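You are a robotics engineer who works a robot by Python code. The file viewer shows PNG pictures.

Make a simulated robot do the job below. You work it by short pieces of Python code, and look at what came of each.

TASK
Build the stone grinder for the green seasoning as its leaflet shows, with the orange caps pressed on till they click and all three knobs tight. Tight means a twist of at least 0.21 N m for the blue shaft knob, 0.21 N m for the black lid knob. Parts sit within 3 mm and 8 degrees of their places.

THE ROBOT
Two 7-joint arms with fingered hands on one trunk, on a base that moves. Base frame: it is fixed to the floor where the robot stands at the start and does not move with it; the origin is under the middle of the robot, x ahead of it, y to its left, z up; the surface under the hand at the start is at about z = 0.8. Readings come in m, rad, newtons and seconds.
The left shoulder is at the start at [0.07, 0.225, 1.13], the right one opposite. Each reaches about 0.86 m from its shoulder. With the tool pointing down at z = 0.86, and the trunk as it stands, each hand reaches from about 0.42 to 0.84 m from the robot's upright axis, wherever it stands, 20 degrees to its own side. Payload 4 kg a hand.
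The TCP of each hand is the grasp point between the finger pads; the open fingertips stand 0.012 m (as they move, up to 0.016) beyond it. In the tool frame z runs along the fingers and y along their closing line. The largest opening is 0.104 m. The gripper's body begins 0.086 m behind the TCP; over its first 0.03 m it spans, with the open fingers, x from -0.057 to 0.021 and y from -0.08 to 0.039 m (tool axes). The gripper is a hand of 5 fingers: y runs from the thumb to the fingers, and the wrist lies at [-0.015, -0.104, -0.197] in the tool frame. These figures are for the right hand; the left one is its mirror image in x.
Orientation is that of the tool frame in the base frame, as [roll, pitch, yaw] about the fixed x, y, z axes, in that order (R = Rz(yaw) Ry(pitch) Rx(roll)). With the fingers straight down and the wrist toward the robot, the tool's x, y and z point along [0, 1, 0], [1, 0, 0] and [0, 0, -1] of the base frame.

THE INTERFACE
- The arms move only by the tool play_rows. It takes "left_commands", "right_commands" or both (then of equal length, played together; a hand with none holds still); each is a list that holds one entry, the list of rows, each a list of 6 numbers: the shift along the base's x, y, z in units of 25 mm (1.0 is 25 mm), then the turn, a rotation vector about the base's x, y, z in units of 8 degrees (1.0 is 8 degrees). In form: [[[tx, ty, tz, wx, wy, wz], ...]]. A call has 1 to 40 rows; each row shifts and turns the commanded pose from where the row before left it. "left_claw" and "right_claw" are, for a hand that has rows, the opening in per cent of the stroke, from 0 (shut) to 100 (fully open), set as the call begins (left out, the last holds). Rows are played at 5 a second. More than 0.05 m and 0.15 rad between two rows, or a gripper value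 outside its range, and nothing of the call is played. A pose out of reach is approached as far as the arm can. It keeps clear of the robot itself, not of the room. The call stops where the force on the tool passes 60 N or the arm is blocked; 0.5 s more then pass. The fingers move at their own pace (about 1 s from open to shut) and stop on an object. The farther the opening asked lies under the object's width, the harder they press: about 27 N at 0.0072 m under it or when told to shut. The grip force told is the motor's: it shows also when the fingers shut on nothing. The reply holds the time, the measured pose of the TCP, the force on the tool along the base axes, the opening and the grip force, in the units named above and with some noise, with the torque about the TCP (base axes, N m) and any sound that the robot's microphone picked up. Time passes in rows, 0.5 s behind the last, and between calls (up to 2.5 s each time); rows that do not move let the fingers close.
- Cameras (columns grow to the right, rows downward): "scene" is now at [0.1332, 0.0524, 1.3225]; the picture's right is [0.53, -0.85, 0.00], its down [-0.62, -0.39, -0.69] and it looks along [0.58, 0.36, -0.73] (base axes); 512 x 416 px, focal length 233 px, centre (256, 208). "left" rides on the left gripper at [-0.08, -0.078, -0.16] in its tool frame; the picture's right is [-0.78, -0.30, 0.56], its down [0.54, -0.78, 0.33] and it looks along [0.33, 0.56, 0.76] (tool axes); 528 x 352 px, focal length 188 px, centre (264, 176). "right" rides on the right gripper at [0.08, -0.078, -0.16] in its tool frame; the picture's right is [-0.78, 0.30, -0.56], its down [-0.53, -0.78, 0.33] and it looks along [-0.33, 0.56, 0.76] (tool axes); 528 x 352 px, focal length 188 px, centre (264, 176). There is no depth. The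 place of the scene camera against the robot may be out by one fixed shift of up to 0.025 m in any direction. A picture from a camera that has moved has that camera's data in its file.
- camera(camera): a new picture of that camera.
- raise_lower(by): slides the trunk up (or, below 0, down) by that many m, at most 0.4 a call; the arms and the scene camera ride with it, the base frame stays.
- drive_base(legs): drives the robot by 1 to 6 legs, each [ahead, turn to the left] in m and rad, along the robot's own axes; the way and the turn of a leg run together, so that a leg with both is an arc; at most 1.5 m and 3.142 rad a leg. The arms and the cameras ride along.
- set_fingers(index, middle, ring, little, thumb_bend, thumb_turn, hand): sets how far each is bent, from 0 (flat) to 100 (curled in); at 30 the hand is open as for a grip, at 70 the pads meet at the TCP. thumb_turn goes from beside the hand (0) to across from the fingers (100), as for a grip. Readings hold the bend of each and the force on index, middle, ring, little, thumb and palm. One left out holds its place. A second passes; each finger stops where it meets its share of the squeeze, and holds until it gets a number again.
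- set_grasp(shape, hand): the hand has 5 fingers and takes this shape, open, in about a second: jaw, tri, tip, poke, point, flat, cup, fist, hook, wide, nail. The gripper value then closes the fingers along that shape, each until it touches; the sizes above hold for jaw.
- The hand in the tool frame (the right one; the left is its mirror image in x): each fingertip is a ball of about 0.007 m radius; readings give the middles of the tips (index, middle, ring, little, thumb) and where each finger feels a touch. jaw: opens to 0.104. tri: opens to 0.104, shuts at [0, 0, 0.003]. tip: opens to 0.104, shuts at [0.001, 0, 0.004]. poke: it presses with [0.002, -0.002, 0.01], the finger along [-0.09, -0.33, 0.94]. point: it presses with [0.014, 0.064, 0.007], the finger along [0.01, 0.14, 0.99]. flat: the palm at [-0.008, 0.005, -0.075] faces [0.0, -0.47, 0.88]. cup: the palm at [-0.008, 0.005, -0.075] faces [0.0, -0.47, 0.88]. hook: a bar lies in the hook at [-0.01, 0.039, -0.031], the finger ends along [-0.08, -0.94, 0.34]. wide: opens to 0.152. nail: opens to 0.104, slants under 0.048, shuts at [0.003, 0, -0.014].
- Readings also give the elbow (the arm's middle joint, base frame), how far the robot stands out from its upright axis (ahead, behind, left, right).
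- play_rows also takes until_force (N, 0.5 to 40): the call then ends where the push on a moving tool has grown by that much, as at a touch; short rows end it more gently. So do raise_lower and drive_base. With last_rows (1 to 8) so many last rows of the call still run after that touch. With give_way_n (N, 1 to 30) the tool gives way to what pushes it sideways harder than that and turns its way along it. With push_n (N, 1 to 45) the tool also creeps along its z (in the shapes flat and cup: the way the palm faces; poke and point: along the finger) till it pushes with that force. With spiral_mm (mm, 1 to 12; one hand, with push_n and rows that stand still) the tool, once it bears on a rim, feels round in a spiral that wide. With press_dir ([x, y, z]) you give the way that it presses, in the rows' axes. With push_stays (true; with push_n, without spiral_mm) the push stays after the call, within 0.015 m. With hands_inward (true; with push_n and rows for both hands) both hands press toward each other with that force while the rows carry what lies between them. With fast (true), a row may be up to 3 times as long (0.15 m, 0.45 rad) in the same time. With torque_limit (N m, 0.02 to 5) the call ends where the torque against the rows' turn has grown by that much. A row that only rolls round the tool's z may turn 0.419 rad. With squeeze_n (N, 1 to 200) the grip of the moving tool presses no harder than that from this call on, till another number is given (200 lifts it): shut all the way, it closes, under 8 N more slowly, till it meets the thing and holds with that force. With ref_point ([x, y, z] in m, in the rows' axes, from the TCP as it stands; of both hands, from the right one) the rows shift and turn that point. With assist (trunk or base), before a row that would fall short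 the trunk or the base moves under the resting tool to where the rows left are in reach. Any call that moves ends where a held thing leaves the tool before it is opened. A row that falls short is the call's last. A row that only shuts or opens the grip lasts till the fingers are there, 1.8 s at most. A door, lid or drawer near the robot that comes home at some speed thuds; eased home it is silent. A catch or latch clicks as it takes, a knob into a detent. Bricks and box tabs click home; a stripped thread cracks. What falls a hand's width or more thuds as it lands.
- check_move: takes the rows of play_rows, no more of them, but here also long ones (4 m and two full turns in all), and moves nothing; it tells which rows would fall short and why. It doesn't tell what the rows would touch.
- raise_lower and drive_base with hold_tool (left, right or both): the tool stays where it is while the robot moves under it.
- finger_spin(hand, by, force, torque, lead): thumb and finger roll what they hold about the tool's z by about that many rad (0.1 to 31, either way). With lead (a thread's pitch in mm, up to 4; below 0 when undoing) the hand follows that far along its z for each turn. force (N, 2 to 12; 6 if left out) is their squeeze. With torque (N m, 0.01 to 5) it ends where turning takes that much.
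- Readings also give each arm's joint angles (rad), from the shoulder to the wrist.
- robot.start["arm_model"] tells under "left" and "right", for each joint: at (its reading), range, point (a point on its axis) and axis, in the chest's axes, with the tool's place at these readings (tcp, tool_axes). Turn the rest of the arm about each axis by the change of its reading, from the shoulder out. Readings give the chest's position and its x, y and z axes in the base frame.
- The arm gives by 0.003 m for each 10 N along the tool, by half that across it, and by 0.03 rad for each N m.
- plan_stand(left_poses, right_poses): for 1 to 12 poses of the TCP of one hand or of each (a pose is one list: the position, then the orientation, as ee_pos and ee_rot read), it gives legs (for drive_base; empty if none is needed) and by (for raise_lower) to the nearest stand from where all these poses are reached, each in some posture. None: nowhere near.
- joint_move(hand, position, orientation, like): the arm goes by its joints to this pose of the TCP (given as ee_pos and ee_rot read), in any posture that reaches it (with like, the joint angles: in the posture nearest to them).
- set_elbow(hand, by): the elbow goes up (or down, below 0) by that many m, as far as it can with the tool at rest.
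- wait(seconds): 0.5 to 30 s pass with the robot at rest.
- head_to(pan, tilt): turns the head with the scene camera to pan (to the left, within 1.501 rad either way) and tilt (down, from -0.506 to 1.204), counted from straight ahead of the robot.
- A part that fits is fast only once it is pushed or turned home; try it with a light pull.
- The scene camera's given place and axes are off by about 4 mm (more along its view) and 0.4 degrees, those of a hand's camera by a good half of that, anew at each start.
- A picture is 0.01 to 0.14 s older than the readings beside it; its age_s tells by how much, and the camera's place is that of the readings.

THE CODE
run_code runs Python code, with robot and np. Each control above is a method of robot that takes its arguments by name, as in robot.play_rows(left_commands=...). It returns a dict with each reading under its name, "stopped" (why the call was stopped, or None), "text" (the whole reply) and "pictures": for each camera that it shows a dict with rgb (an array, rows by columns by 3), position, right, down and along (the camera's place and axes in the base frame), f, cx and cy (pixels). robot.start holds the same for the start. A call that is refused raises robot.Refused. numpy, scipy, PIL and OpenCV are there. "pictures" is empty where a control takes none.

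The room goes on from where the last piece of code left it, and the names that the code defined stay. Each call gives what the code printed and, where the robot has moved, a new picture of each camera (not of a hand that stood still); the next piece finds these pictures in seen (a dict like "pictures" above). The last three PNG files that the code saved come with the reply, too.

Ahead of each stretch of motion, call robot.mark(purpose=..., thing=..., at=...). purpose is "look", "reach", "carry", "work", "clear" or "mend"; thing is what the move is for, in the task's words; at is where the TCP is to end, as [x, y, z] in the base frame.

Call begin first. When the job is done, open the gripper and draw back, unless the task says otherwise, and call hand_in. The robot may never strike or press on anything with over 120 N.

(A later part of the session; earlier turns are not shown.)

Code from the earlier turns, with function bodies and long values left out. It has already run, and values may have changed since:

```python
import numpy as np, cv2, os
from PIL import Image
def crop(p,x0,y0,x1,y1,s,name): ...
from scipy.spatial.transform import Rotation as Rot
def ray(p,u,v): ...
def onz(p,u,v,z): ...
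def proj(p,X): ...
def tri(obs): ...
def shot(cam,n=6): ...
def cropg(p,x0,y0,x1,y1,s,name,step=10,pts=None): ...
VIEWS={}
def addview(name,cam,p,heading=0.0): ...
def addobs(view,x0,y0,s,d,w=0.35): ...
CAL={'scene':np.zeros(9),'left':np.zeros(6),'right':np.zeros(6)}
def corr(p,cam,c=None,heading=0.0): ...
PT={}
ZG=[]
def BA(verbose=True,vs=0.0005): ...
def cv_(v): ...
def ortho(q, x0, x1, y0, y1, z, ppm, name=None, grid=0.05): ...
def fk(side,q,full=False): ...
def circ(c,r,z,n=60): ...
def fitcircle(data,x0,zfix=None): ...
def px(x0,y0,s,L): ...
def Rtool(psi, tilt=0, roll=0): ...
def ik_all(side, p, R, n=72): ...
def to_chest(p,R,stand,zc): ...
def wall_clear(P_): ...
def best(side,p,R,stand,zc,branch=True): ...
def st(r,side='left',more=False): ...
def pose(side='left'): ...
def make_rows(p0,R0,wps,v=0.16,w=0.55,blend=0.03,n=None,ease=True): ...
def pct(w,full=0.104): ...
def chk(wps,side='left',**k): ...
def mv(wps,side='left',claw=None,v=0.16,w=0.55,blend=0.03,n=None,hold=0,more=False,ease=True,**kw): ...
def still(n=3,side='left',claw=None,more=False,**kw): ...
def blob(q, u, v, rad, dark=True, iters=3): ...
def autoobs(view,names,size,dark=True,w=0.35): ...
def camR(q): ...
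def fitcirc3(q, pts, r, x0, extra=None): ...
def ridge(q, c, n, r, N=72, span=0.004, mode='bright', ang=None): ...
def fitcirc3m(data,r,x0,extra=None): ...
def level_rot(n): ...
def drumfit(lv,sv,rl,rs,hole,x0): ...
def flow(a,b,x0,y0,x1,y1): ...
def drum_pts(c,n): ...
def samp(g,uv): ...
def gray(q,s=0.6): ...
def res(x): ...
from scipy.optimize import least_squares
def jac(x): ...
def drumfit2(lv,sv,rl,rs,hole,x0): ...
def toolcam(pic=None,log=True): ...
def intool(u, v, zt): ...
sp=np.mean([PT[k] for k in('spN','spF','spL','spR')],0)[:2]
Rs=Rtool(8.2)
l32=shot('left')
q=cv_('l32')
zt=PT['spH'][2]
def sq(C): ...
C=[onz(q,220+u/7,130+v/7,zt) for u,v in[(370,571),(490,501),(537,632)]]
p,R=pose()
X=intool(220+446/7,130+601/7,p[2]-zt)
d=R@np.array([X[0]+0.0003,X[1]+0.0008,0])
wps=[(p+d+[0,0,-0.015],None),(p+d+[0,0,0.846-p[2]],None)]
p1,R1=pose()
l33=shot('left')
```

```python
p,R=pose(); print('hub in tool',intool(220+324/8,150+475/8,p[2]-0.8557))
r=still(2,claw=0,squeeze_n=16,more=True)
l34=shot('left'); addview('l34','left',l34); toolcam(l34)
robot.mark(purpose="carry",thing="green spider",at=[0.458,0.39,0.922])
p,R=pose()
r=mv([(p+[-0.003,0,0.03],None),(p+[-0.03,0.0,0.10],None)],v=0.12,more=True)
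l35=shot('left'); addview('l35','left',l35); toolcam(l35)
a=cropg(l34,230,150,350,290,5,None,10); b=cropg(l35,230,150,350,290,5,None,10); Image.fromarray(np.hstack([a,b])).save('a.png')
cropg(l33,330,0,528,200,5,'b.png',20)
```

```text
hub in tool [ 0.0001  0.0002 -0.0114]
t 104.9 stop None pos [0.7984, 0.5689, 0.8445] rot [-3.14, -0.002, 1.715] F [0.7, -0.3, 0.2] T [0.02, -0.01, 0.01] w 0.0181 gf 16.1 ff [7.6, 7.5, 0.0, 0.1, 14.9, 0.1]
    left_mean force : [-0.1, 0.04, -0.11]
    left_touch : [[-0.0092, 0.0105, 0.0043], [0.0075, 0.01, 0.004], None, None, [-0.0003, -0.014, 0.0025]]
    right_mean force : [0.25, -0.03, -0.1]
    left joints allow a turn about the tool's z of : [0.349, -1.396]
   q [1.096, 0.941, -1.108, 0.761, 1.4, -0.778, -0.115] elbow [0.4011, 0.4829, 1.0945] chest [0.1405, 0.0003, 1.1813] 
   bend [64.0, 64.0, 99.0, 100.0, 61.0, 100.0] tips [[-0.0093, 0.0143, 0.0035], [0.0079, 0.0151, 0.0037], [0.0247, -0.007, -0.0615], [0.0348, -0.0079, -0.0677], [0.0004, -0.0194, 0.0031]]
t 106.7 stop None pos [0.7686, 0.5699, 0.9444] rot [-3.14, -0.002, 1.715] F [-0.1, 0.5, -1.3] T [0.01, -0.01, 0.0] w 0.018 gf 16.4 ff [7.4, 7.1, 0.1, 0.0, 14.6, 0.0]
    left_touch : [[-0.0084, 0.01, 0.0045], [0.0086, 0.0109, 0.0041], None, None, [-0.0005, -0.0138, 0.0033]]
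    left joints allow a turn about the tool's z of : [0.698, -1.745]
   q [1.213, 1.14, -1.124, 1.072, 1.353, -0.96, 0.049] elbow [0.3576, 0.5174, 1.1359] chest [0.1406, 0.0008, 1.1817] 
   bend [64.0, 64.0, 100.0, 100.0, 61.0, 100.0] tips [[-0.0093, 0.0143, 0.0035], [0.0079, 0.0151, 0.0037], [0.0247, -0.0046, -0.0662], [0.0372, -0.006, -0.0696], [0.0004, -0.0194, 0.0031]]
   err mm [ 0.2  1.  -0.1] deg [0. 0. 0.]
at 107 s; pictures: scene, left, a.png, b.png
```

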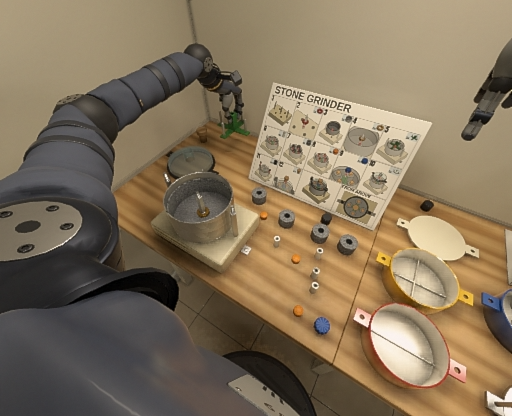

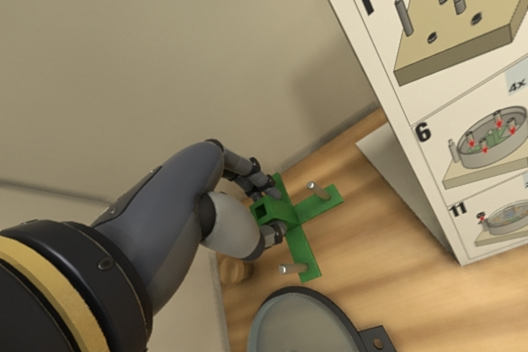

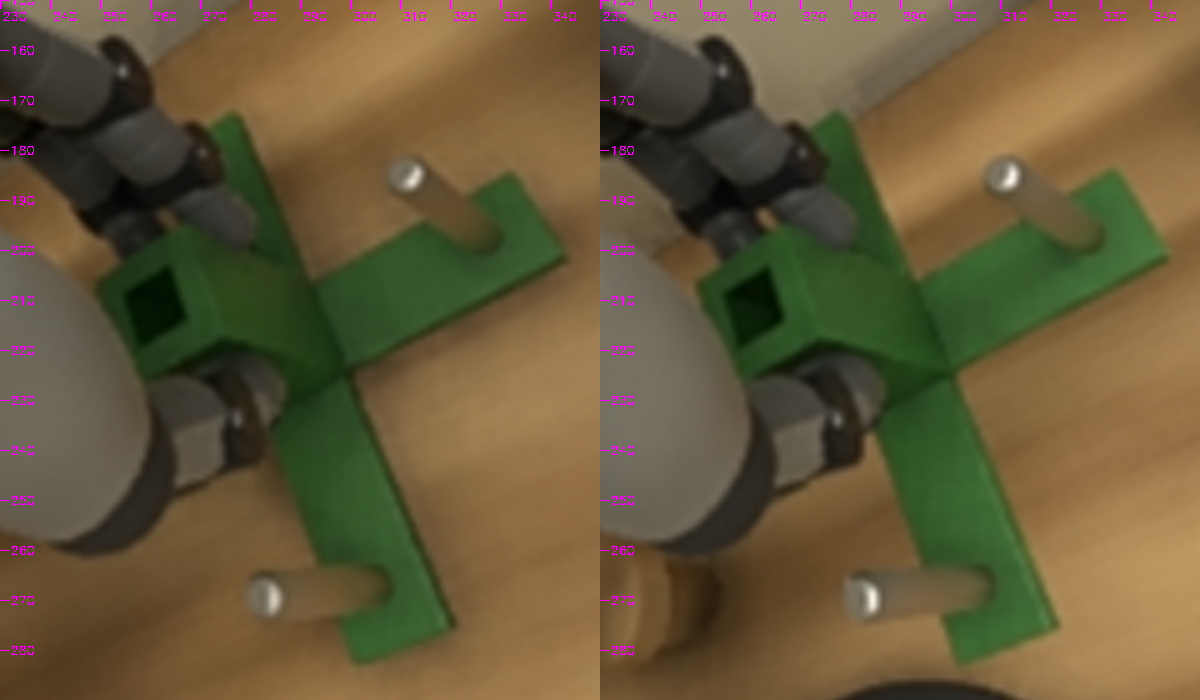

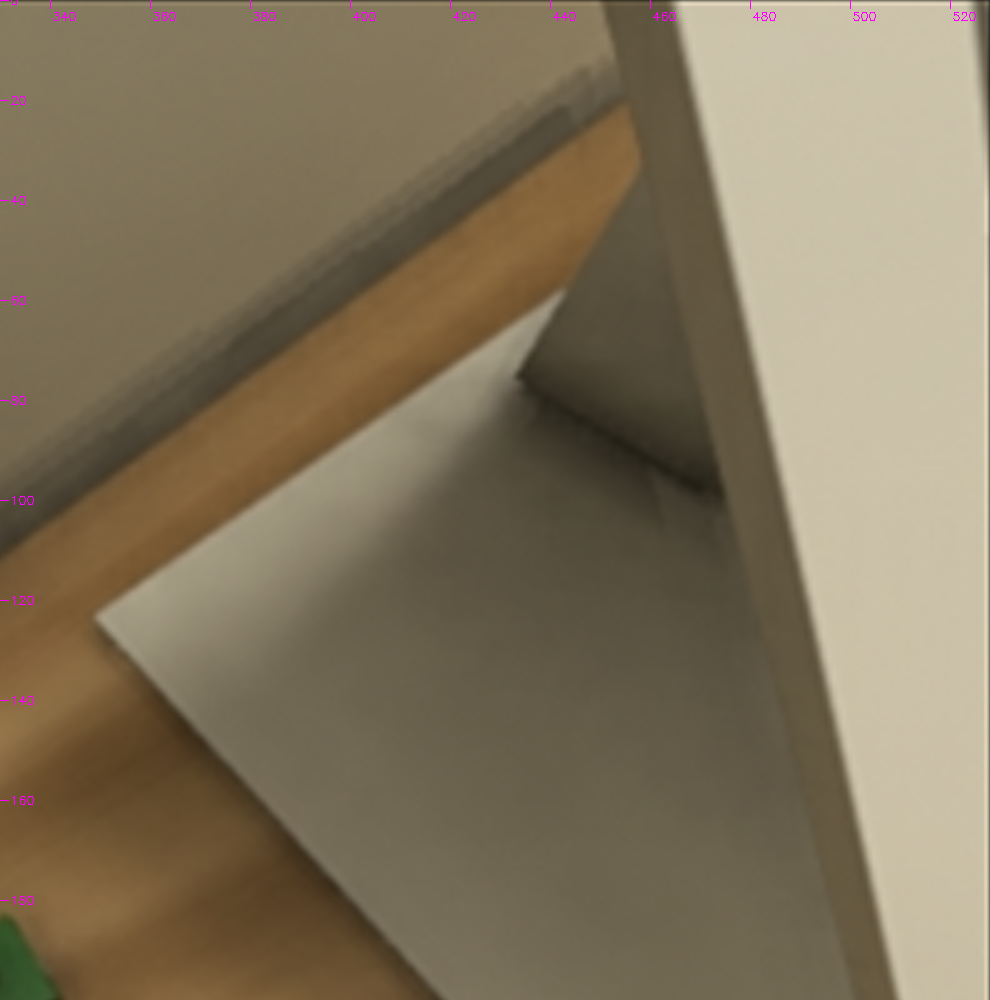

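```python
r=st(robot.raise_lower(by=0.12))
r=st(robot.drive_base(legs=[[-0.10,0.0]]),more=True); print(r['robot x, y, heading'])
SH=np.array([0.4580,0.3895])
# spider in the tool frame, from the last picture
qt=toolcam(); 
Hb=intool(230+(753-600)/5,150+303/5,-0.0112); Pn=intool(230+(863-600)/5,150+599/5,-0.0046); Pr=intool(230+(1004-600)/5,150+175/5,-0.0046)
print(Hb,Pn,Pr,np.linalg.norm((Pn-Hb)[:2]),np.linalg.norm((Pr-Hb)[:2]))
Rs=Rtool(8.2); pt=np.array([*SH,0])-Rs@np.array([Hb[0],Hb[1],0]); 
wps=[([pt[0]+0.02,pt[1]+0.02,1.045],Rs),([pt[0],pt[1],1.02],Rs)]
chk(wps)
```

```text
t 108.9 stop None pos [0.771, 0.5695, 1.063] rot [-3.138, -0.002, 1.715] F [0.2, 0.3, -1.3] T [0.0, -0.04, 0.0] w 0.018 gf 16.0 ff [7.3, 7.2, 0.1, 0.1, 14.5, 0.1]
    left_touch : [[-0.0084, 0.0096, 0.0044], [0.0076, 0.0111, 0.0038], None, None, [-0.0003, -0.0136, 0.003]]
t 110.6 stop None pos [0.6707, 0.5704, 1.0641] rot [-3.14, -0.002, 1.715] F [0.0, 0.5, -1.8] T [0.02, 0.03, -0.01] w 0.0181 gf 16.1 ff [7.5, 7.1, 0.1, 0.0, 14.6, 0.0]
    left_touch : [[-0.0088, 0.0096, 0.0037], [0.0083, 0.0103, 0.0043], None, None, [-0.0012, -0.0143, 0.0028]]
   q [1.215, 1.138, -1.133, 1.068, 1.358, -0.955, 0.047] elbow [0.2605, 0.5175, 1.2577] chest [0.0411, 0.0006, 1.3031] 
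   bend [64.0, 64.0, 100.0, 100.0, 61.0, 100.0] tips [[-0.0093, 0.0143, 0.0035], [0.0079, 0.0151, 0.0037], [0.0247, -0.0046, -0.0662], [0.0369, -0.0061, -0.0718], [-0.0015, -0.0192, 0.0033]]
[0.0383, -0.0012, 0.001]
[ 0.0006 -0.0008 -0.0112] [ 0.0018 -0.054  -0.0046] [-0.0515 -0.0019 -0.0046] 0.053123452413505565 0.05209849774009666
12 rows; every row is in reach
at 111 s; pictures: scene, right, left
```

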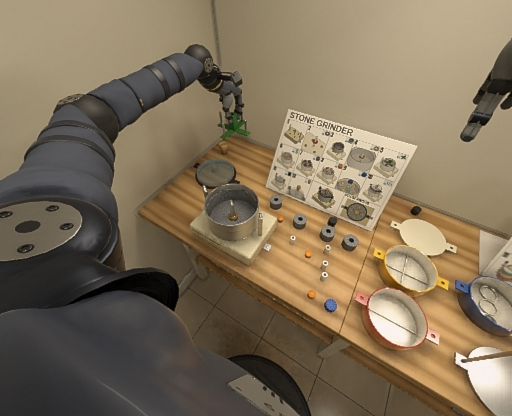

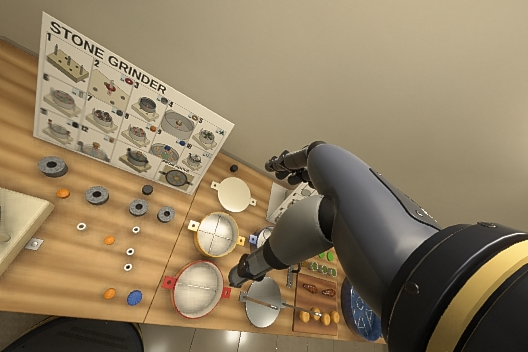

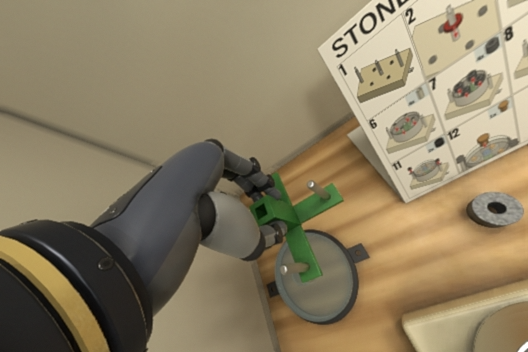

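```python
Rs=Rtool(9.4); pt=np.array([*SH,0])-Rs@np.array([Hb[0],Hb[1],0]); 
wps=[([pt[0]+0.012,pt[1]+0.012,1.05],Rs),([pt[0],pt[1],1.03],Rs),([pt[0],pt[1],1.008],Rs)]
r=mv(wps,v=0.16,blend=0.02,more=True)
l36=shot('left'); addview('l36','left',l36); qt=toolcam(l36); s21=shot('scene'); addview('s21','scene',s21)
autoobs('l36',['st1','st2','st3'],0.013); autoobs('l36',['bush1'],0.007)
cropg(l36,230,150,400,290,7,'a.png',10,pts=proj(cv_('l36'),np.vstack([circ(SH,0.0155,0.879,30),circ(SH,0.0805,0.9455,60)])))
cropg(s21,190,150,290,250,10,'b.png',10)
```

```text
t 113.4 stop None pos [0.4587, 0.3884, 1.0076] rot [-3.138, 0.0, 1.735] F [-0.2, 0.5, -0.5] T [0.01, 0.01, -0.01] w 0.0183 gf 16.1 ff [7.5, 6.8, 0.0, 0.0, 14.4, 0.1]
    left_touch : [[-0.0086, 0.0098, 0.004], [0.0083, 0.0087, 0.0045], None, None, [-0.0015, -0.0142, 0.0034]]
    left joints allow a turn about the tool's z of : [3.84, -1.92]
   q [0.894, 1.625, -1.283, 2.267, 0.726, -0.894, 1.154] elbow [0.1133, 0.5562, 1.3087] chest [0.0404, 0.001, 1.3039] 
   bend [64.0, 64.0, 100.0, 100.0, 61.0, 100.0] tips [[-0.0093, 0.0143, 0.0035], [0.0079, 0.0151, 0.0037], [0.0247, -0.0046, -0.0662], [0.0369, -0.0061, -0.0718], [-0.0015, -0.0192, 0.0033]]
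   err mm [-0.2 -0.6 -0.4] deg [-0.03  0.2   0.01]
st1 [313.8 138.5] [-0.6 -0.6]; st2 [377.8 114.1] [-0.8 -0.6]; st3 [439.1  72.9] [-1.1 -0.7]; 
bush1 [419.  141.7] [-1.  -0.8];
at 113 s; pictures: scene, left, a.png, b.png
```

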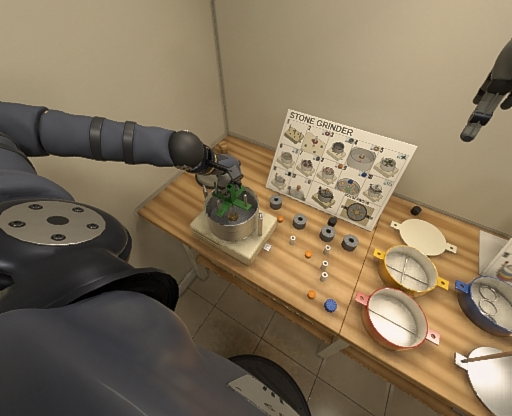

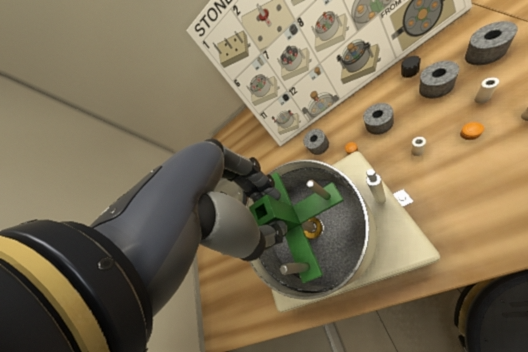

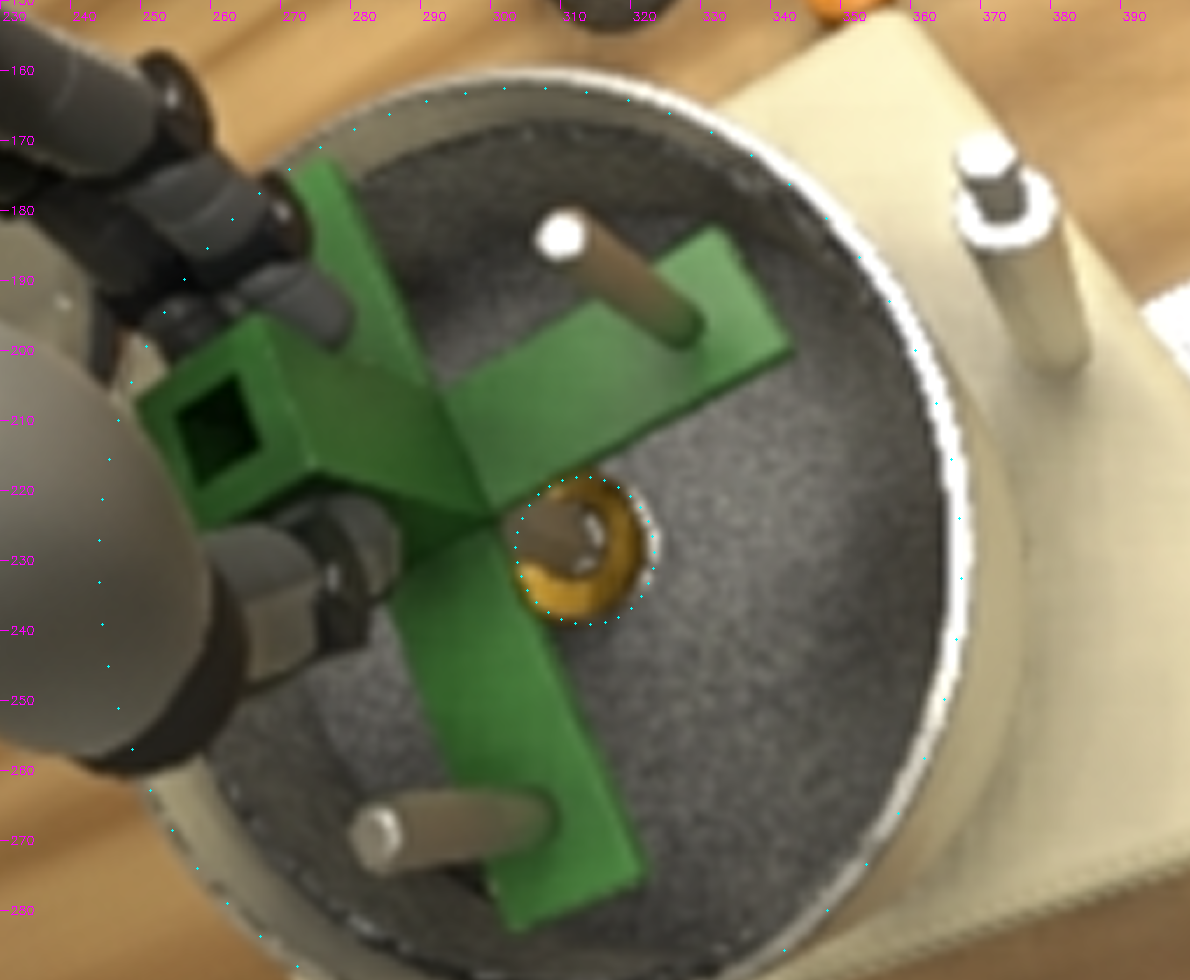

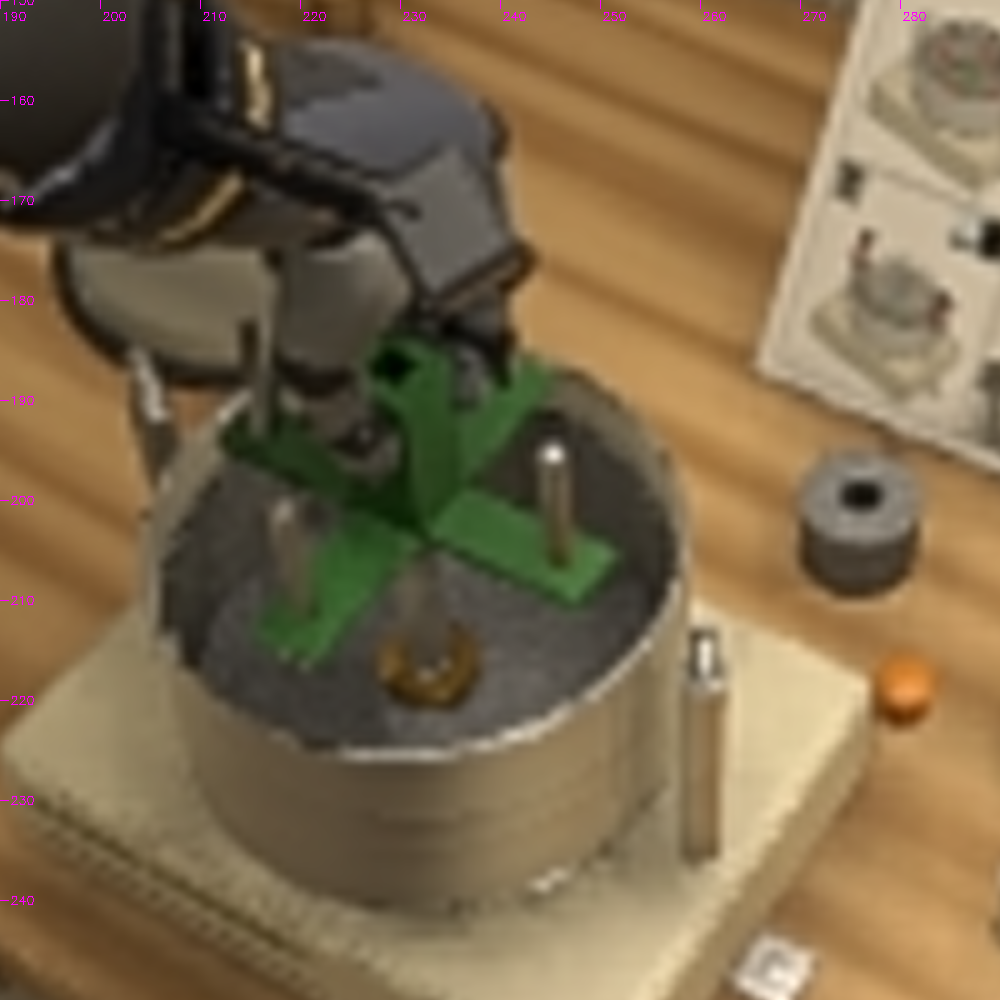

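```python
addobs('l36',230,150,7,dict(postR=(985,160)),0.4)
BA(False); print(VIEWS['l36']['d'],PT['shaft'],(PT['postR']+PT['postL'])/2)
q34=cv_('l34'); q=cv_('l36')
f34=px(230,150,5,[(156,305),(406,175),(265,598),(512,172),(566,258),(456,628),(358,664),(236,112),(346,373)])
f36=px(230,150,7,[(218,428),(561,238),(376,840),(717,226),(796,350),(645,875),(514,932),(330,155),(497,520)])
zs=[0.8557,0.849,0.849,0.804,0.802,0.802,0.803,0.804,0.803]
Xw=np.array([onz(q34,u,v,z) for (u,v),z in zip(f34,zs)]); print(Xw-Xw[0])
o=np.array([Xw[0][0],Xw[0][1],0.80]); M=Xw-o
def res(x): return (proj(q,Rot.from_rotvec(x[3:]).apply(M)+x[:3])-np.array(f36)).ravel()
s=least_squares(res,[0.458,0.39,0.963,0,0,0],x_scale=[.001]*3+[.01]*3); print('bottom',s.x[:3],'rot deg',np.degrees(s.x[3:]),np.round(s.fun,1))
def res(x): return np.concatenate([(proj(q,Rot.from_rotvec(x[3:]).apply(M)+x[:3])-np.array(f36)).ravel(),[(x[2]-0.9631)/0.001*0.5]])
s=least_squares(res,[0.458,0.39,0.963,0,0,0],x_scale=[.001]*3+[.01]*3); print('bottom',s.x[:3],'rot deg',np.degrees(s.x[3:]))
print('yaw on table',np.degrees(np.arctan2(-M[2][1],-M[2][0])),np.degrees(np.arctan2(M[1][0],-M[1][1])))
print('washer centre',onz(q,230+582/7,150+546/7,0.8775))
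```

```text
[ 0.0008  0.0005 -0.0002 -0.0008  0.0007  0.0007] [0.4583 0.3886 0.9551] [0.4583 0.3894 0.9682]
[[ 0.      0.      0.    ]
 [ 0.0068 -0.0511 -0.0067]
 [-0.0517 -0.006  -0.0067]
 [ 0.0179 -0.0613 -0.0517]
 [-0.0027 -0.0642 -0.0537]
 [-0.0617 -0.0192 -0.0537]
 [-0.0642  0.0021 -0.0527]
 [ 0.0629 -0.003  -0.0517]
 [-0.01   -0.0123 -0.0527]]
bottom [0.4567 0.3854 0.9647] rot deg [-1.75   -0.0134  1.9276] [-0.3  0.1  0.1 -0.  -0.2 -0.2  0.2  0.6  0.1 -0.   0.9  0.2  0.1 -0.4  0.1 -0.1 -0.9 -0.2]
bottom [0.4568 0.3856 0.9642] rot deg [-1.8785  0.0272  1.921 ]
yaw on table 6.63930139300358 7.545242082371776
washer centre [0.458  0.3891 0.8775]
at 113 s; pictures: none, as the robot has not moved
```

```python
SH=np.array([0.4582,0.3891])
def fix_pose(point,newpoint,rotvec_deg):
    p,R=pose(); D=Rot.from_rotvec(np.radians(rotvec_deg)).as_matrix()
    return np.array(newpoint)+D@(p-np.array(point)),D@R
p2,R2=fix_pose(s.x[:3],[*SH,0.961],[1.8,0,-0.8])
r=mv([(p2,R2),(p2+[0,0,-0.086],R2)],v=0.025,w=0.1,ease=False,blend=0.001,until_force=3,more=True)
l37=shot('left'); addview('l37','left',l37); qt=toolcam(l37)
cropg(l37,230,150,400,290,7,'a.png',10,pts=f36)
```

```text
t 117.7 stop stopped in row 19 (left hand): the force on the tool changed by as much as was asked; the commanded pose now lies on the row's line, as far along as the tool got pos [0.4591, 0.3896, 0.9296] rot [3.137, -0.031, 1.72] F [0.6, -0.3, -0.3] T [-0.02, -0.01, 0.0] w 0.0183 gf 15.6 ff [7.2, 8.2, 0.1, 0.1, 15.2, 0.1]
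    left_touch : [[-0.0082, 0.0114, 0.0041], [0.0084, 0.0107, 0.0038], None, None, [-0.0004, -0.0136, 0.0026]]
    left joints allow a turn about the tool's z of : [0.349, -2.094]
    stopped in row 19 (left hand) : the force on the tool changed by as much as was asked; the commanded pose now lies on the row's line, as far along as the tool got
   q [0.757, 1.504, -1.375, 2.152, 0.424, -0.819, 1.323] elbow [0.138, 0.5542, 1.2775] chest [0.0403, 0.0009, 1.3039] 
   bend [64.0, 64.0, 100.0, 100.0, 61.0, 100.0] tips [[-0.0083, 0.0151, 0.0038], [0.0079, 0.0151, 0.0037], [0.0247, -0.0046, -0.0662], [0.0369, -0.0061, -0.0718], [-0.0005, -0.0184, 0.0029]]
   err mm [-1.1 -0.9 11.1] deg [ 0.03 -0.19 -0.07]
at 118 s; pictures: scene, left, a.png
```

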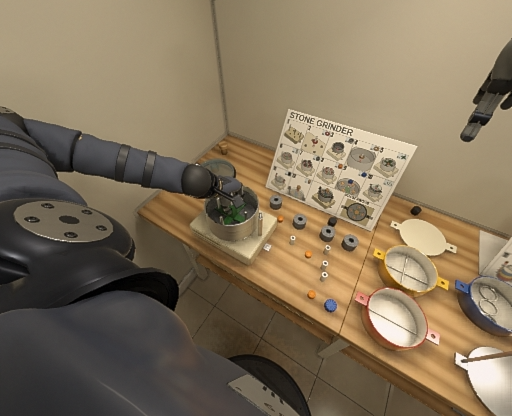

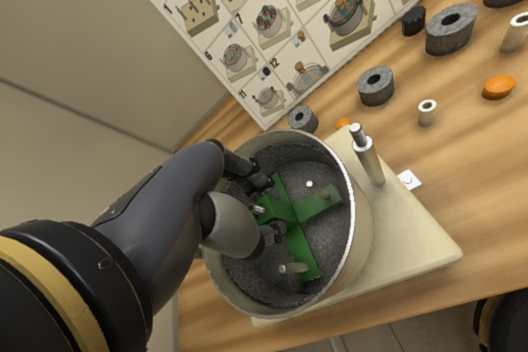

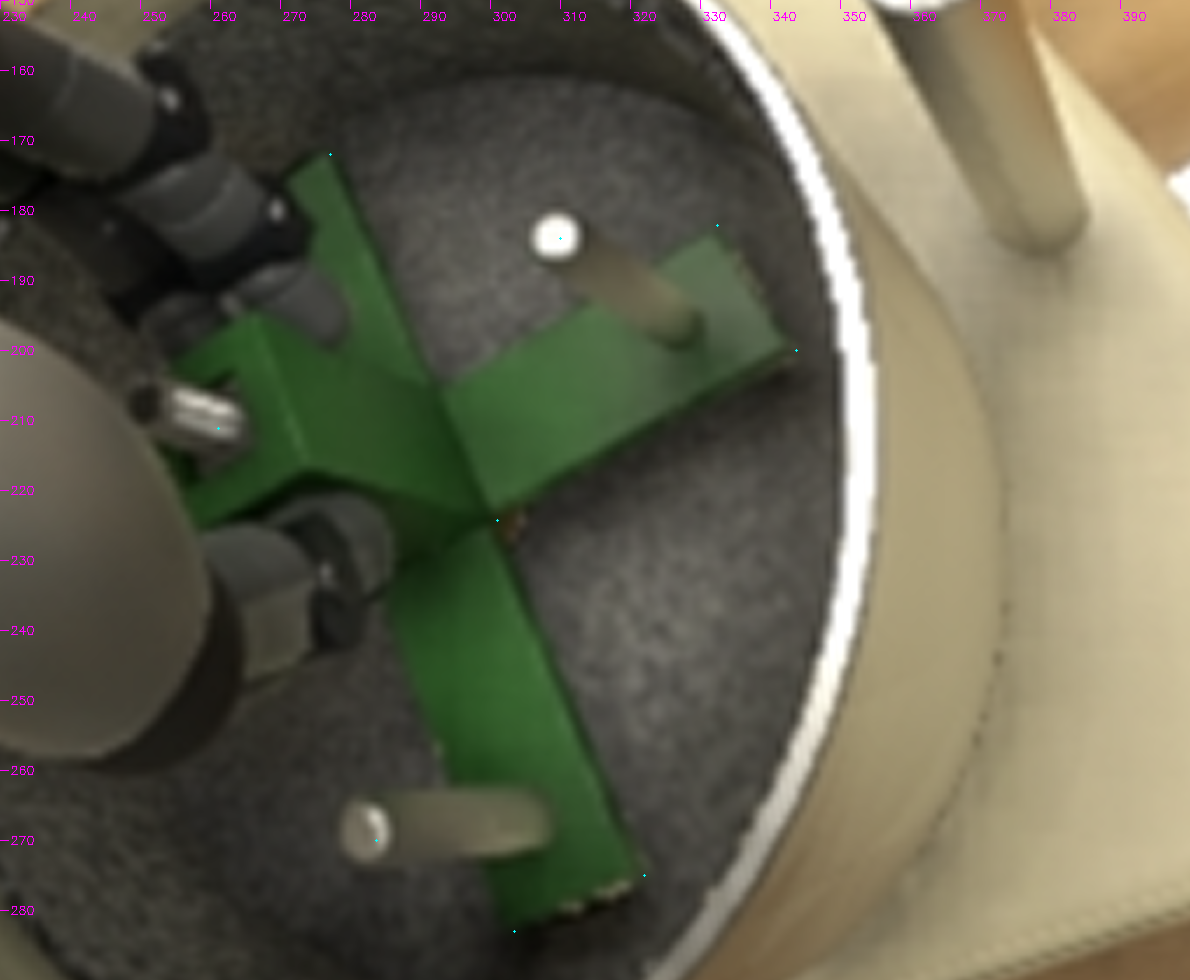

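```python
robot.mark(purpose="clear",thing="green spider",at=[0.47,0.36,1.0])
r=still(1,claw=pct(0.036))
p,R=pose()
r=mv([(p+[0,0,0.04],None),(p+[0.03,0.005,0.075],Rtool(5))],v=0.14,more=True)
l38=shot('left'); addview('l38','left',l38); qt=toolcam(l38); s22=shot('scene'); addview('s22','scene',s22)
autoobs('l38',['st1','st2','st3'],0.013); autoobs('l38',['bush1'],0.007)
A0=np.radians(8.2)
PIN={k:np.array([SH[0]+0.052*np.cos(A0+a),SH[1]+0.052*np.sin(A0+a),0.934]) for k,a in dict(F=0,L=np.pi/2,N=np.pi,R=-np.pi/2).items()}
cropg(l38,240,160,410,320,7,'a.png',10,pts=proj(cv_('l38'),np.array(list(PIN.values()))))
cropg(s22,195,175,275,245,14,'b.png',10,pts=proj(cv_('s22'),np.array(list(PIN.values()))))
def onx(q,u,v,x):
    o,d=ray(q,u,v); return o+d*(x-o[0])/d[0]
for nm,(u,v),x in [('MCP',(216,152),-0.008),('PIP',(254,170),-0.0085),('DIP',(268,186),-0.0085),('tip',(275,198),-0.0085),('thumb IP',(276,229),0),('thumb MCP',(250,236),0)]: print(nm,onx(qt,u,v,x))
```

```text
t 119.2 stop None pos [0.4591, 0.3895, 0.9296] rot [3.137, -0.031, 1.72] F [0.0, 0.8, 0.2] T [0.02, 0.04, -0.02] w 0.0363 gf 0.0 ff [0.0, 0.0, 0.0, 0.0, 0.0, 0.0]
    left_mean force : [0.12, 0.12, 0.03]
    right_mean force : [0.16, -0.11, 0.01]
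    left joints allow a turn about the tool's z of : [0.349, -2.094]
t 120.9 stop None pos [0.4893, 0.3948, 1.0034] rot [3.138, 0.002, 1.655] F [-0.2, 0.7, 0.5] T [-0.02, 0.0, 0.02] w 0.0363 gf 0.1 ff [0.0, 0.1, 0.0, 0.0, 0.0, 0.1]
    left joints allow a turn about the tool's z of : [3.665, -2.094]
   q [0.878, 1.564, -1.232, 2.147, 0.815, -0.831, 0.984] elbow [0.1296, 0.5527, 1.2957] chest [0.0403, 0.0009, 1.3039] 
   bend [56.0, 56.0, 95.0, 96.0, 55.0, 100.0] tips [[-0.0093, 0.0255, 0.0044], [0.0081, 0.0249, 0.0046], [0.0248, -0.0069, -0.0547], [0.0367, -0.0081, -0.0629], [-0.0001, -0.0252, 0.0037]]
   err mm [ 0.2  0.3 -1.2] deg [-0.1  -0.21 -0.18]
st1 [315.4 150.4] [-0.2  0.4]; st2 [380.2 123.1] [-0.4  0.7]; st3 [439.5  79.4] [-0.3  0.9]; 
bush1 [427.8 149.9] [-0.4  0.8]; 
MCP [-0.008   0.037  -0.0675]
PIP [-0.0085  0.0422 -0.0141]
DIP [-0.0085  0.0282  0.0049]
tip [-0.0085  0.0145  0.0109]
thumb IP [-0.     -0.0176  0.0054]
thumb MCP [ 0.     -0.0289 -0.0399]
at 121 s; pictures: scene, left, a.png, b.png
```

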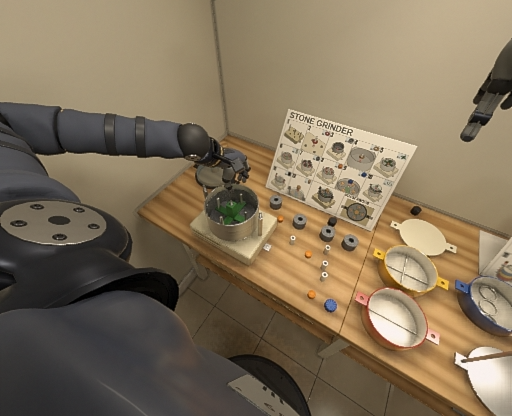

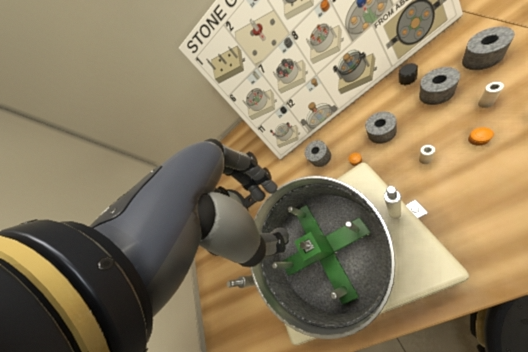

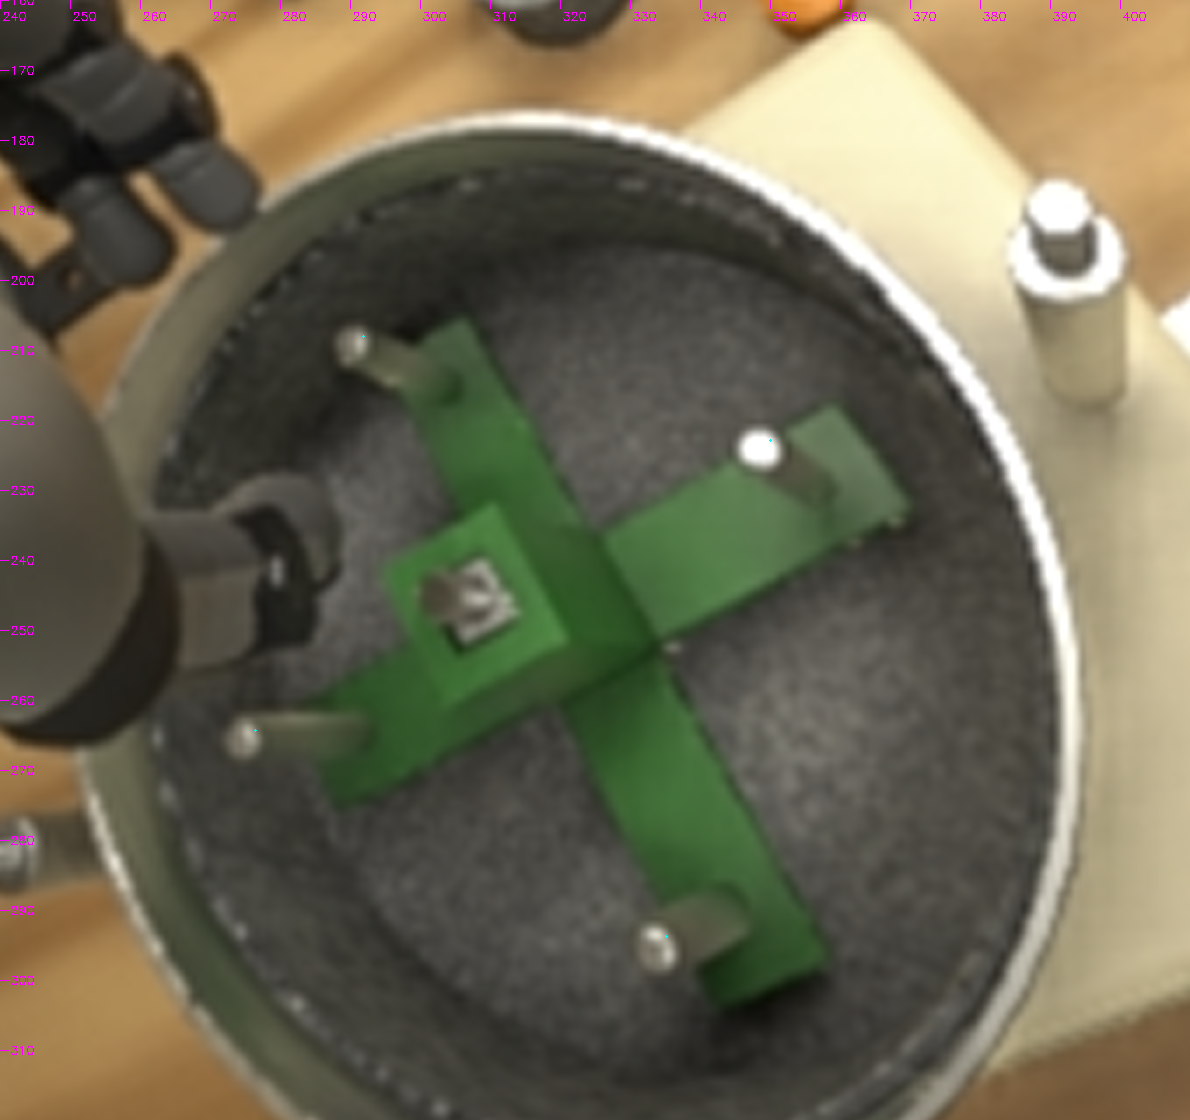

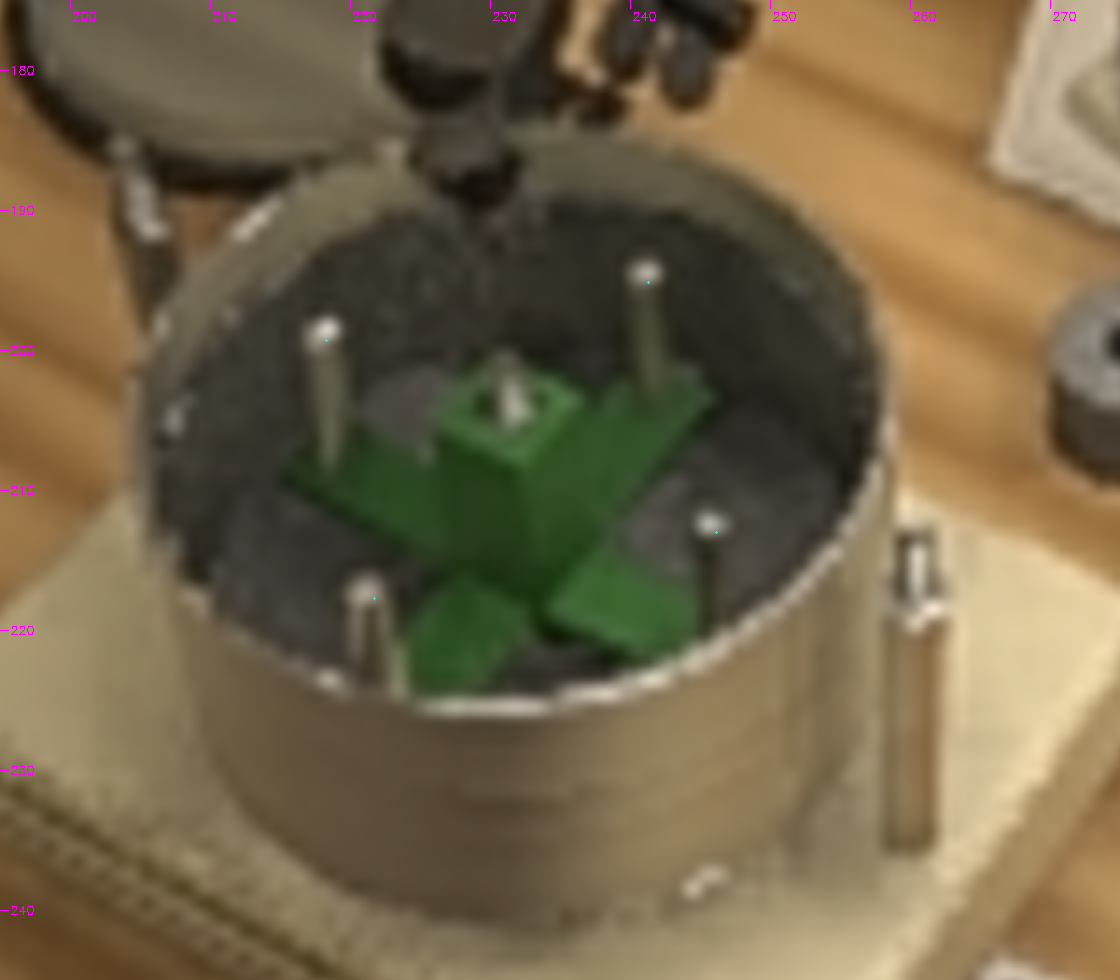

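```python
addobs('l38',240,160,7,dict(pF=(353,345),pR=(759,449),pN=(657,948),pL=(244,737),postR=(1058,206)),0.3)
addobs('l38',240,160,7,dict(shaft=(440,596)),0.6)
addobs('s22',195,175,14,dict(pF=(646,273),pR=(710,524),pN=(366,590),pL=(323,330)),0.5)
addobs('l37',230,150,7,dict(pR=(556,236),pN=(366,831)),0.3); addobs('l37',230,150,7,dict(shaft=(146,404)),0.6)
autoobs('l37',['st1','st2','st3'],0.013); autoobs('l37',['bush1'],0.007); autoobs('s22',['st1','st2','st3','st4'],0.011)
ZG.append(['pF','pR','pN','pL'])
BA(False)
for k in('pF','pR','pN','pL','shaft','postR','postL'): print(k,PT[k])
print(np.mean([PT[k] for k in('pF','pR','pN','pL')],0),VIEWS['l38']['d'],VIEWS['l37']['d'],CAL['left'])
stand=(0.04,0,0)
for zc in (1.30,1.36,1.42):
  print(zc)
  for k in 'RFNL':
    s_=''
    for psi in range(-120,121,15):
        bs=[best('left',[*PT['p'+k][:2],z],Rtool(psi),stand,zc) for z in(0.92,1.0)]
        s_+=' %4s'%('-' if any(b is None for b in bs) else '%.2f'%min(b[0] for b in bs))
    print(k,s_)
print(' ',' '.join('%4d'%x for x in range(-120,121,15)))
```

```text
st1 [299.4 116.6] [ 0.2 -0.3]; st2 [373.9  79.3] [ 0.6 -0.5]; st3 [450.7  19.4] [ 1.1 -0.9]; 
bush1 [427.3 105.6] [ 1.1 -0.5]; 
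st1 [276.2 199.6] [0.1 0.1]; st2 [300.4 219. ] [0.2 0.1]; st3 [328.4 231.2] [0.2 0.1]; st4 [351.4 240.3] [0.3 0.2]; 
pF [0.5085 0.3974 0.9361]
pR [0.465  0.3384 0.9361]
pN [0.406  0.3823 0.9361]
pL [0.4504 0.4411 0.9361]
shaft [0.4581 0.3889 0.9553]
postR [0.4727 0.2887 0.9683]
postL [0.444  0.4902 0.9682]
[0.4575 0.3898 0.9361] [ 0.0005 -0.0005 -0.0003  0.0006  0.0001 -0.0007] [-0.0001  0.0001  0.0009 -0.0003 -0.0004  0.    ] [-0.0008  0.0002  0.0056 -0.0023 -0.0025  0.0029]
1.3
R  0.62 0.68 0.77 0.67 0.57 0.47 0.37 0.28 0.22 0.18 0.17 0.20 0.25 0.32 0.24 0.10    -
F  0.50 0.57 0.65 0.81 0.85 0.74 0.63 0.53 0.45 0.40 0.38 0.39 0.42 0.39 0.28 0.30 0.16
N  0.51 0.67 0.67 0.59 0.50 0.40 0.31 0.22 0.14 0.08 0.05 0.06 0.09 0.15 0.20 0.11    -
L  0.42 0.57 0.63 0.77 0.79 0.68 0.57 0.47 0.39 0.32 0.28 0.27 0.30 0.36 0.30 0.27 0.17
1.36
R  0.70 0.75 0.82 0.75 0.65 0.55 0.45 0.37 0.31 0.27 0.27 0.29 0.34 0.36 0.22 0.10    -
F  0.56 0.64 0.72 0.85 0.93 0.81 0.71 0.61 0.53 0.48 0.46 0.48 0.52 0.46 0.36 0.29 0.15
N  0.64 0.75 0.75 0.67 0.58 0.49 0.39 0.31 0.24 0.18 0.16 0.16 0.19 0.25 0.27 0.10    -
L  0.57 0.64 0.71 0.79 0.87 0.76 0.65 0.55 0.47 0.41 0.37 0.36 0.39 0.43 0.42 0.30 0.18
1.42
R  0.73 0.82 0.88 0.86 0.76 0.66 0.57 0.49 0.43 0.40 0.39 0.42 0.46 0.37 0.27 0.14 0.04
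F  0.59 0.67 0.78 0.86 1.03 0.93 0.82 0.72 0.65 0.60 0.58 0.59 0.60 0.53 0.44 0.30 0.20
N  0.73 0.81 0.86 0.78 0.70 0.60 0.52 0.43 0.37 0.32 0.29 0.30 0.32 0.38 0.25 0.20 0.06
L  0.62 0.68 0.77 0.85 0.98 0.87 0.77 0.67 0.59 0.53 0.49 0.49 0.51 0.51 0.43 0.32 0.21
  -120 -105  -90  -75  -60  -45  -30  -15    0   15   30   45   60   75   90  105  120
at 121 s; pictures: none, as the robot has not moved
```

```python
def lshot(name=None,anchors=True):
    global NV
    NV+=1; nm=name or 'L%d'%NV
    pic=shot('left',4); addview(nm,'left',pic); toolcam(pic); return nm,pic
NV=0
def cyl(c,n,r,h,m=28):
    n=np.array(n,float)/np.linalg.norm(n); a=np.cross(n,[0,1,0]);a/=np.linalg.norm(a);b=np.cross(n,a); t=np.linspace(0,2*np.pi,m,endpoint=False)
    ring=r*(np.outer(np.cos(t),a)+np.outer(np.sin(t),b)); return np.vstack([c+ring,c+n*h+ring])
b=PT['bush1']; Rb=Rtool(12)
robot.mark(purpose="reach",thing="white bush",at=[float(b[0]),float(b[1]),0.833])
wps=[([b[0]+0.005,b[1]+0.01,0.995],Rb),([b[0],b[1],0.90],Rb),([b[0],b[1],0.862],Rb)]
chk(wps,v=0.18)
r=mv(wps,claw=pct(0.032),v=0.18,more=True)
nm,pic=lshot(); qt=toolcam()
cropg(pic,240,170,330,260,12,'a.png',10,pts=proj(cv_(nm),cyl(b-[0,0,0.034],[0,0,1],0.0075,0.034)))
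```

```text
11 rows; every row is in reach
t 123.5 stop None pos [0.5418, 0.2065, 0.8634] rot [-3.137, 0.002, 1.782] F [0.2, 0.3, -0.2] T [-0.01, 0.0, 0.02] w 0.0297 gf 0.1 ff [0.1, 0.0, 0.0, 0.1, 0.0, 0.0]
    left joints allow a turn about the tool's z of : [1.047, -1.92]
   q [0.773, 0.829, -1.368, 1.888, 0.288, -1.232, 1.464] elbow [0.2803, 0.4528, 1.1363] chest [0.0404, 0.0009, 1.3041] 
   bend [57.0, 57.0, 95.0, 96.0, 59.0, 100.0] tips [[-0.0083, 0.0231, 0.0042], [0.0091, 0.0229, 0.0039], [0.0248, -0.0069, -0.0547], [0.036, -0.0083, -0.0615], [-0.0007, -0.0246, 0.0029]]
   err mm [0.6 0.3 1.4] deg [-0.17  0.23  0.1 ]
at 123 s; pictures: scene, left, a.png
```

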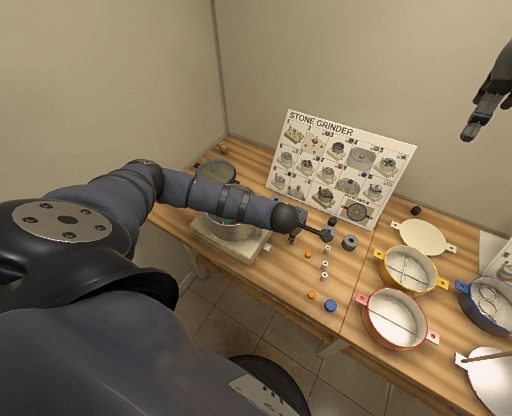

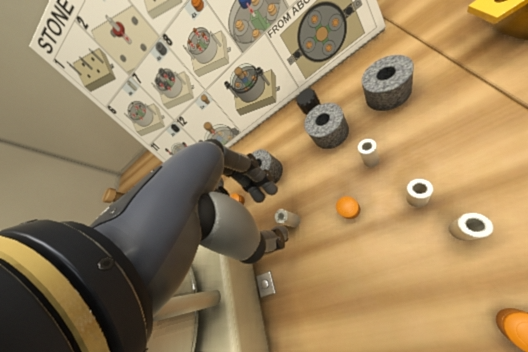

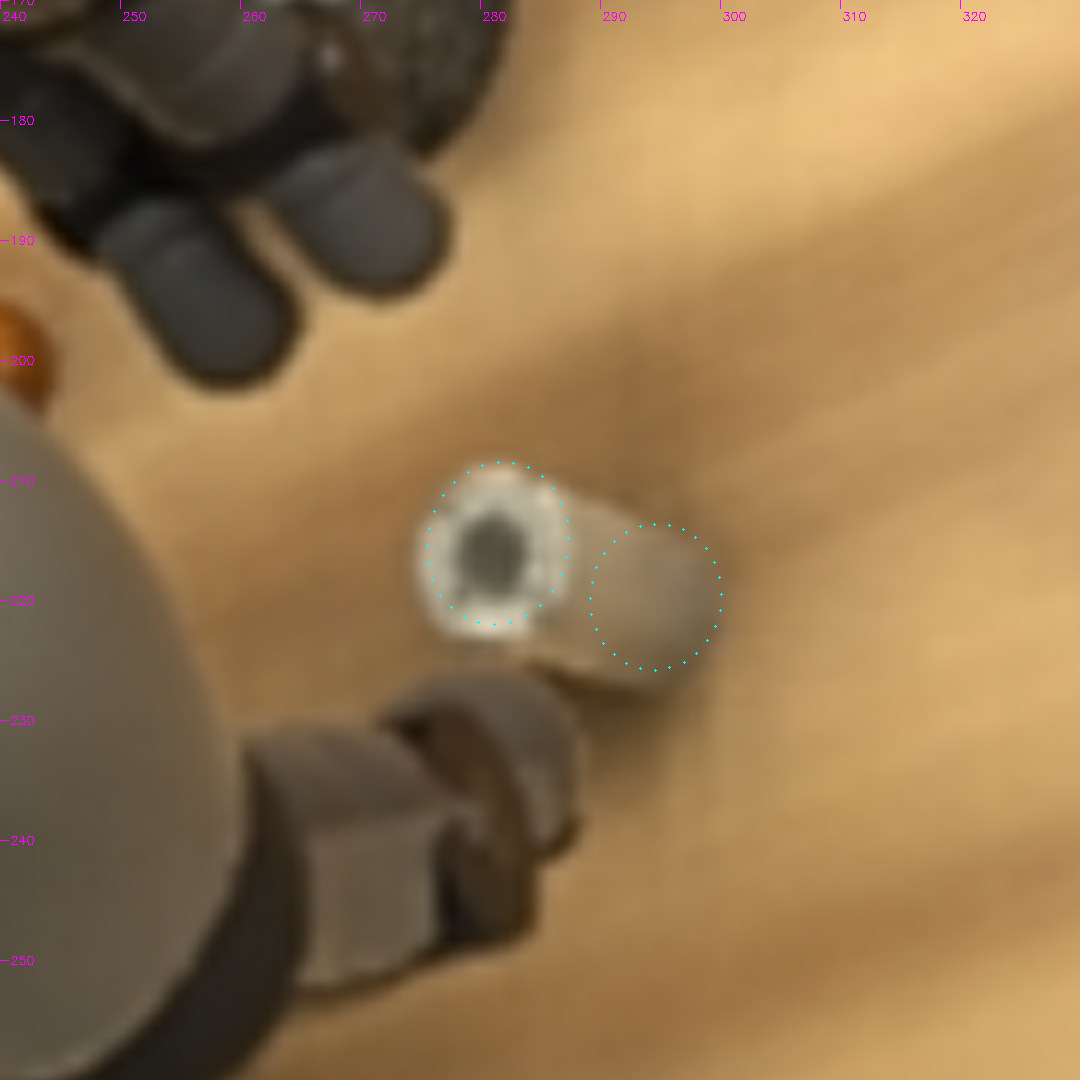

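```python
def grab(u,v,ztop,zt,off=(0.0,0.0008),squeeze=7,v_=0.06):
    p,R=pose(); X=intool(u,v,p[2]-ztop); print('in tool',X)
    d=R@np.array([X[0]-off[0],X[1]-off[1],0]); dz=zt-p[2]
    mv([(p+d+[0,0,dz*0.35],None),(p+d+[0,0,dz],None)],v=v_,blend=0.005)
    return still(1,claw=0,squeeze_n=squeeze,more=True)
r=grab(281.1,216.1,0.834,0.8335)
nmA,picA=lshot()
robot.mark(purpose="carry",thing="white bush",at=[0.465,0.338,0.926])
P_=PT['pR']; Rp=Rtool(18); p,R=pose()
wps=[(p+[0,0,0.06],None),([0.535,0.225,1.025],Rtool(14)),([P_[0],P_[1],1.025],Rp),([P_[0],P_[1],0.992],Rp)]
chk(wps,v=0.18,blend=0.025)
cropg(picA,240,170,330,260,12,'a.png',10)
```

```text
in tool [0.0005 0.0009 0.0294]
t 124.7 stop None pos [0.5412, 0.2054, 0.8337] rot [-3.137, 0.002, 1.782] F [0.5, 0.2, 0.6] T [0.0, 0.01, 0.02] w 0.0297 gf 0.1 ff [0.1, 0.0, 0.1, 0.0, 0.1, 0.0]
    left joints allow a turn about the tool's z of : [1.047, -2.094]
   err mm [-0.6 -1.6  0.2] deg [0. 0. 0.]
t 126.0 stop None pos [0.5411, 0.2056, 0.8338] rot [-3.137, 0.002, 1.782] F [-1.0, -0.2, 1.1] T [-0.05, -0.03, 0.01] w 0.0054 gf 6.8 ff [1.9, 4.2, 0.0, 0.0, 5.3, 0.0]
    left_mean force : [0.25, 0.05, 0.04]
    left_touch : [[-0.0029, 0.005, 0.004], [0.0074, 0.0074, 0.0041], None, None, [0.0012, -0.0062, 0.0036]]
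    right_mean force : [0.05, -0.23, -0.16]
    left joints allow a turn about the tool's z of : [1.047, -2.094]
   q [0.728, 0.801, -1.377, 1.815, 0.236, -1.175, 1.484] elbow [0.2752, 0.4454, 1.1249] chest [0.0404, 0.0008, 1.304] 
   bend [70.0, 65.0, 96.0, 97.0, 67.0, 100.0] tips [[-0.0086, 0.0071, 0.0036], [0.0085, 0.0124, 0.0046], [0.0247, -0.0067, -0.0576], [0.0361, -0.0086, -0.0638], [-0.0001, -0.0122, 0.0035]]
12 rows; every row is in reach
at 126 s; pictures: scene, left, a.png
```

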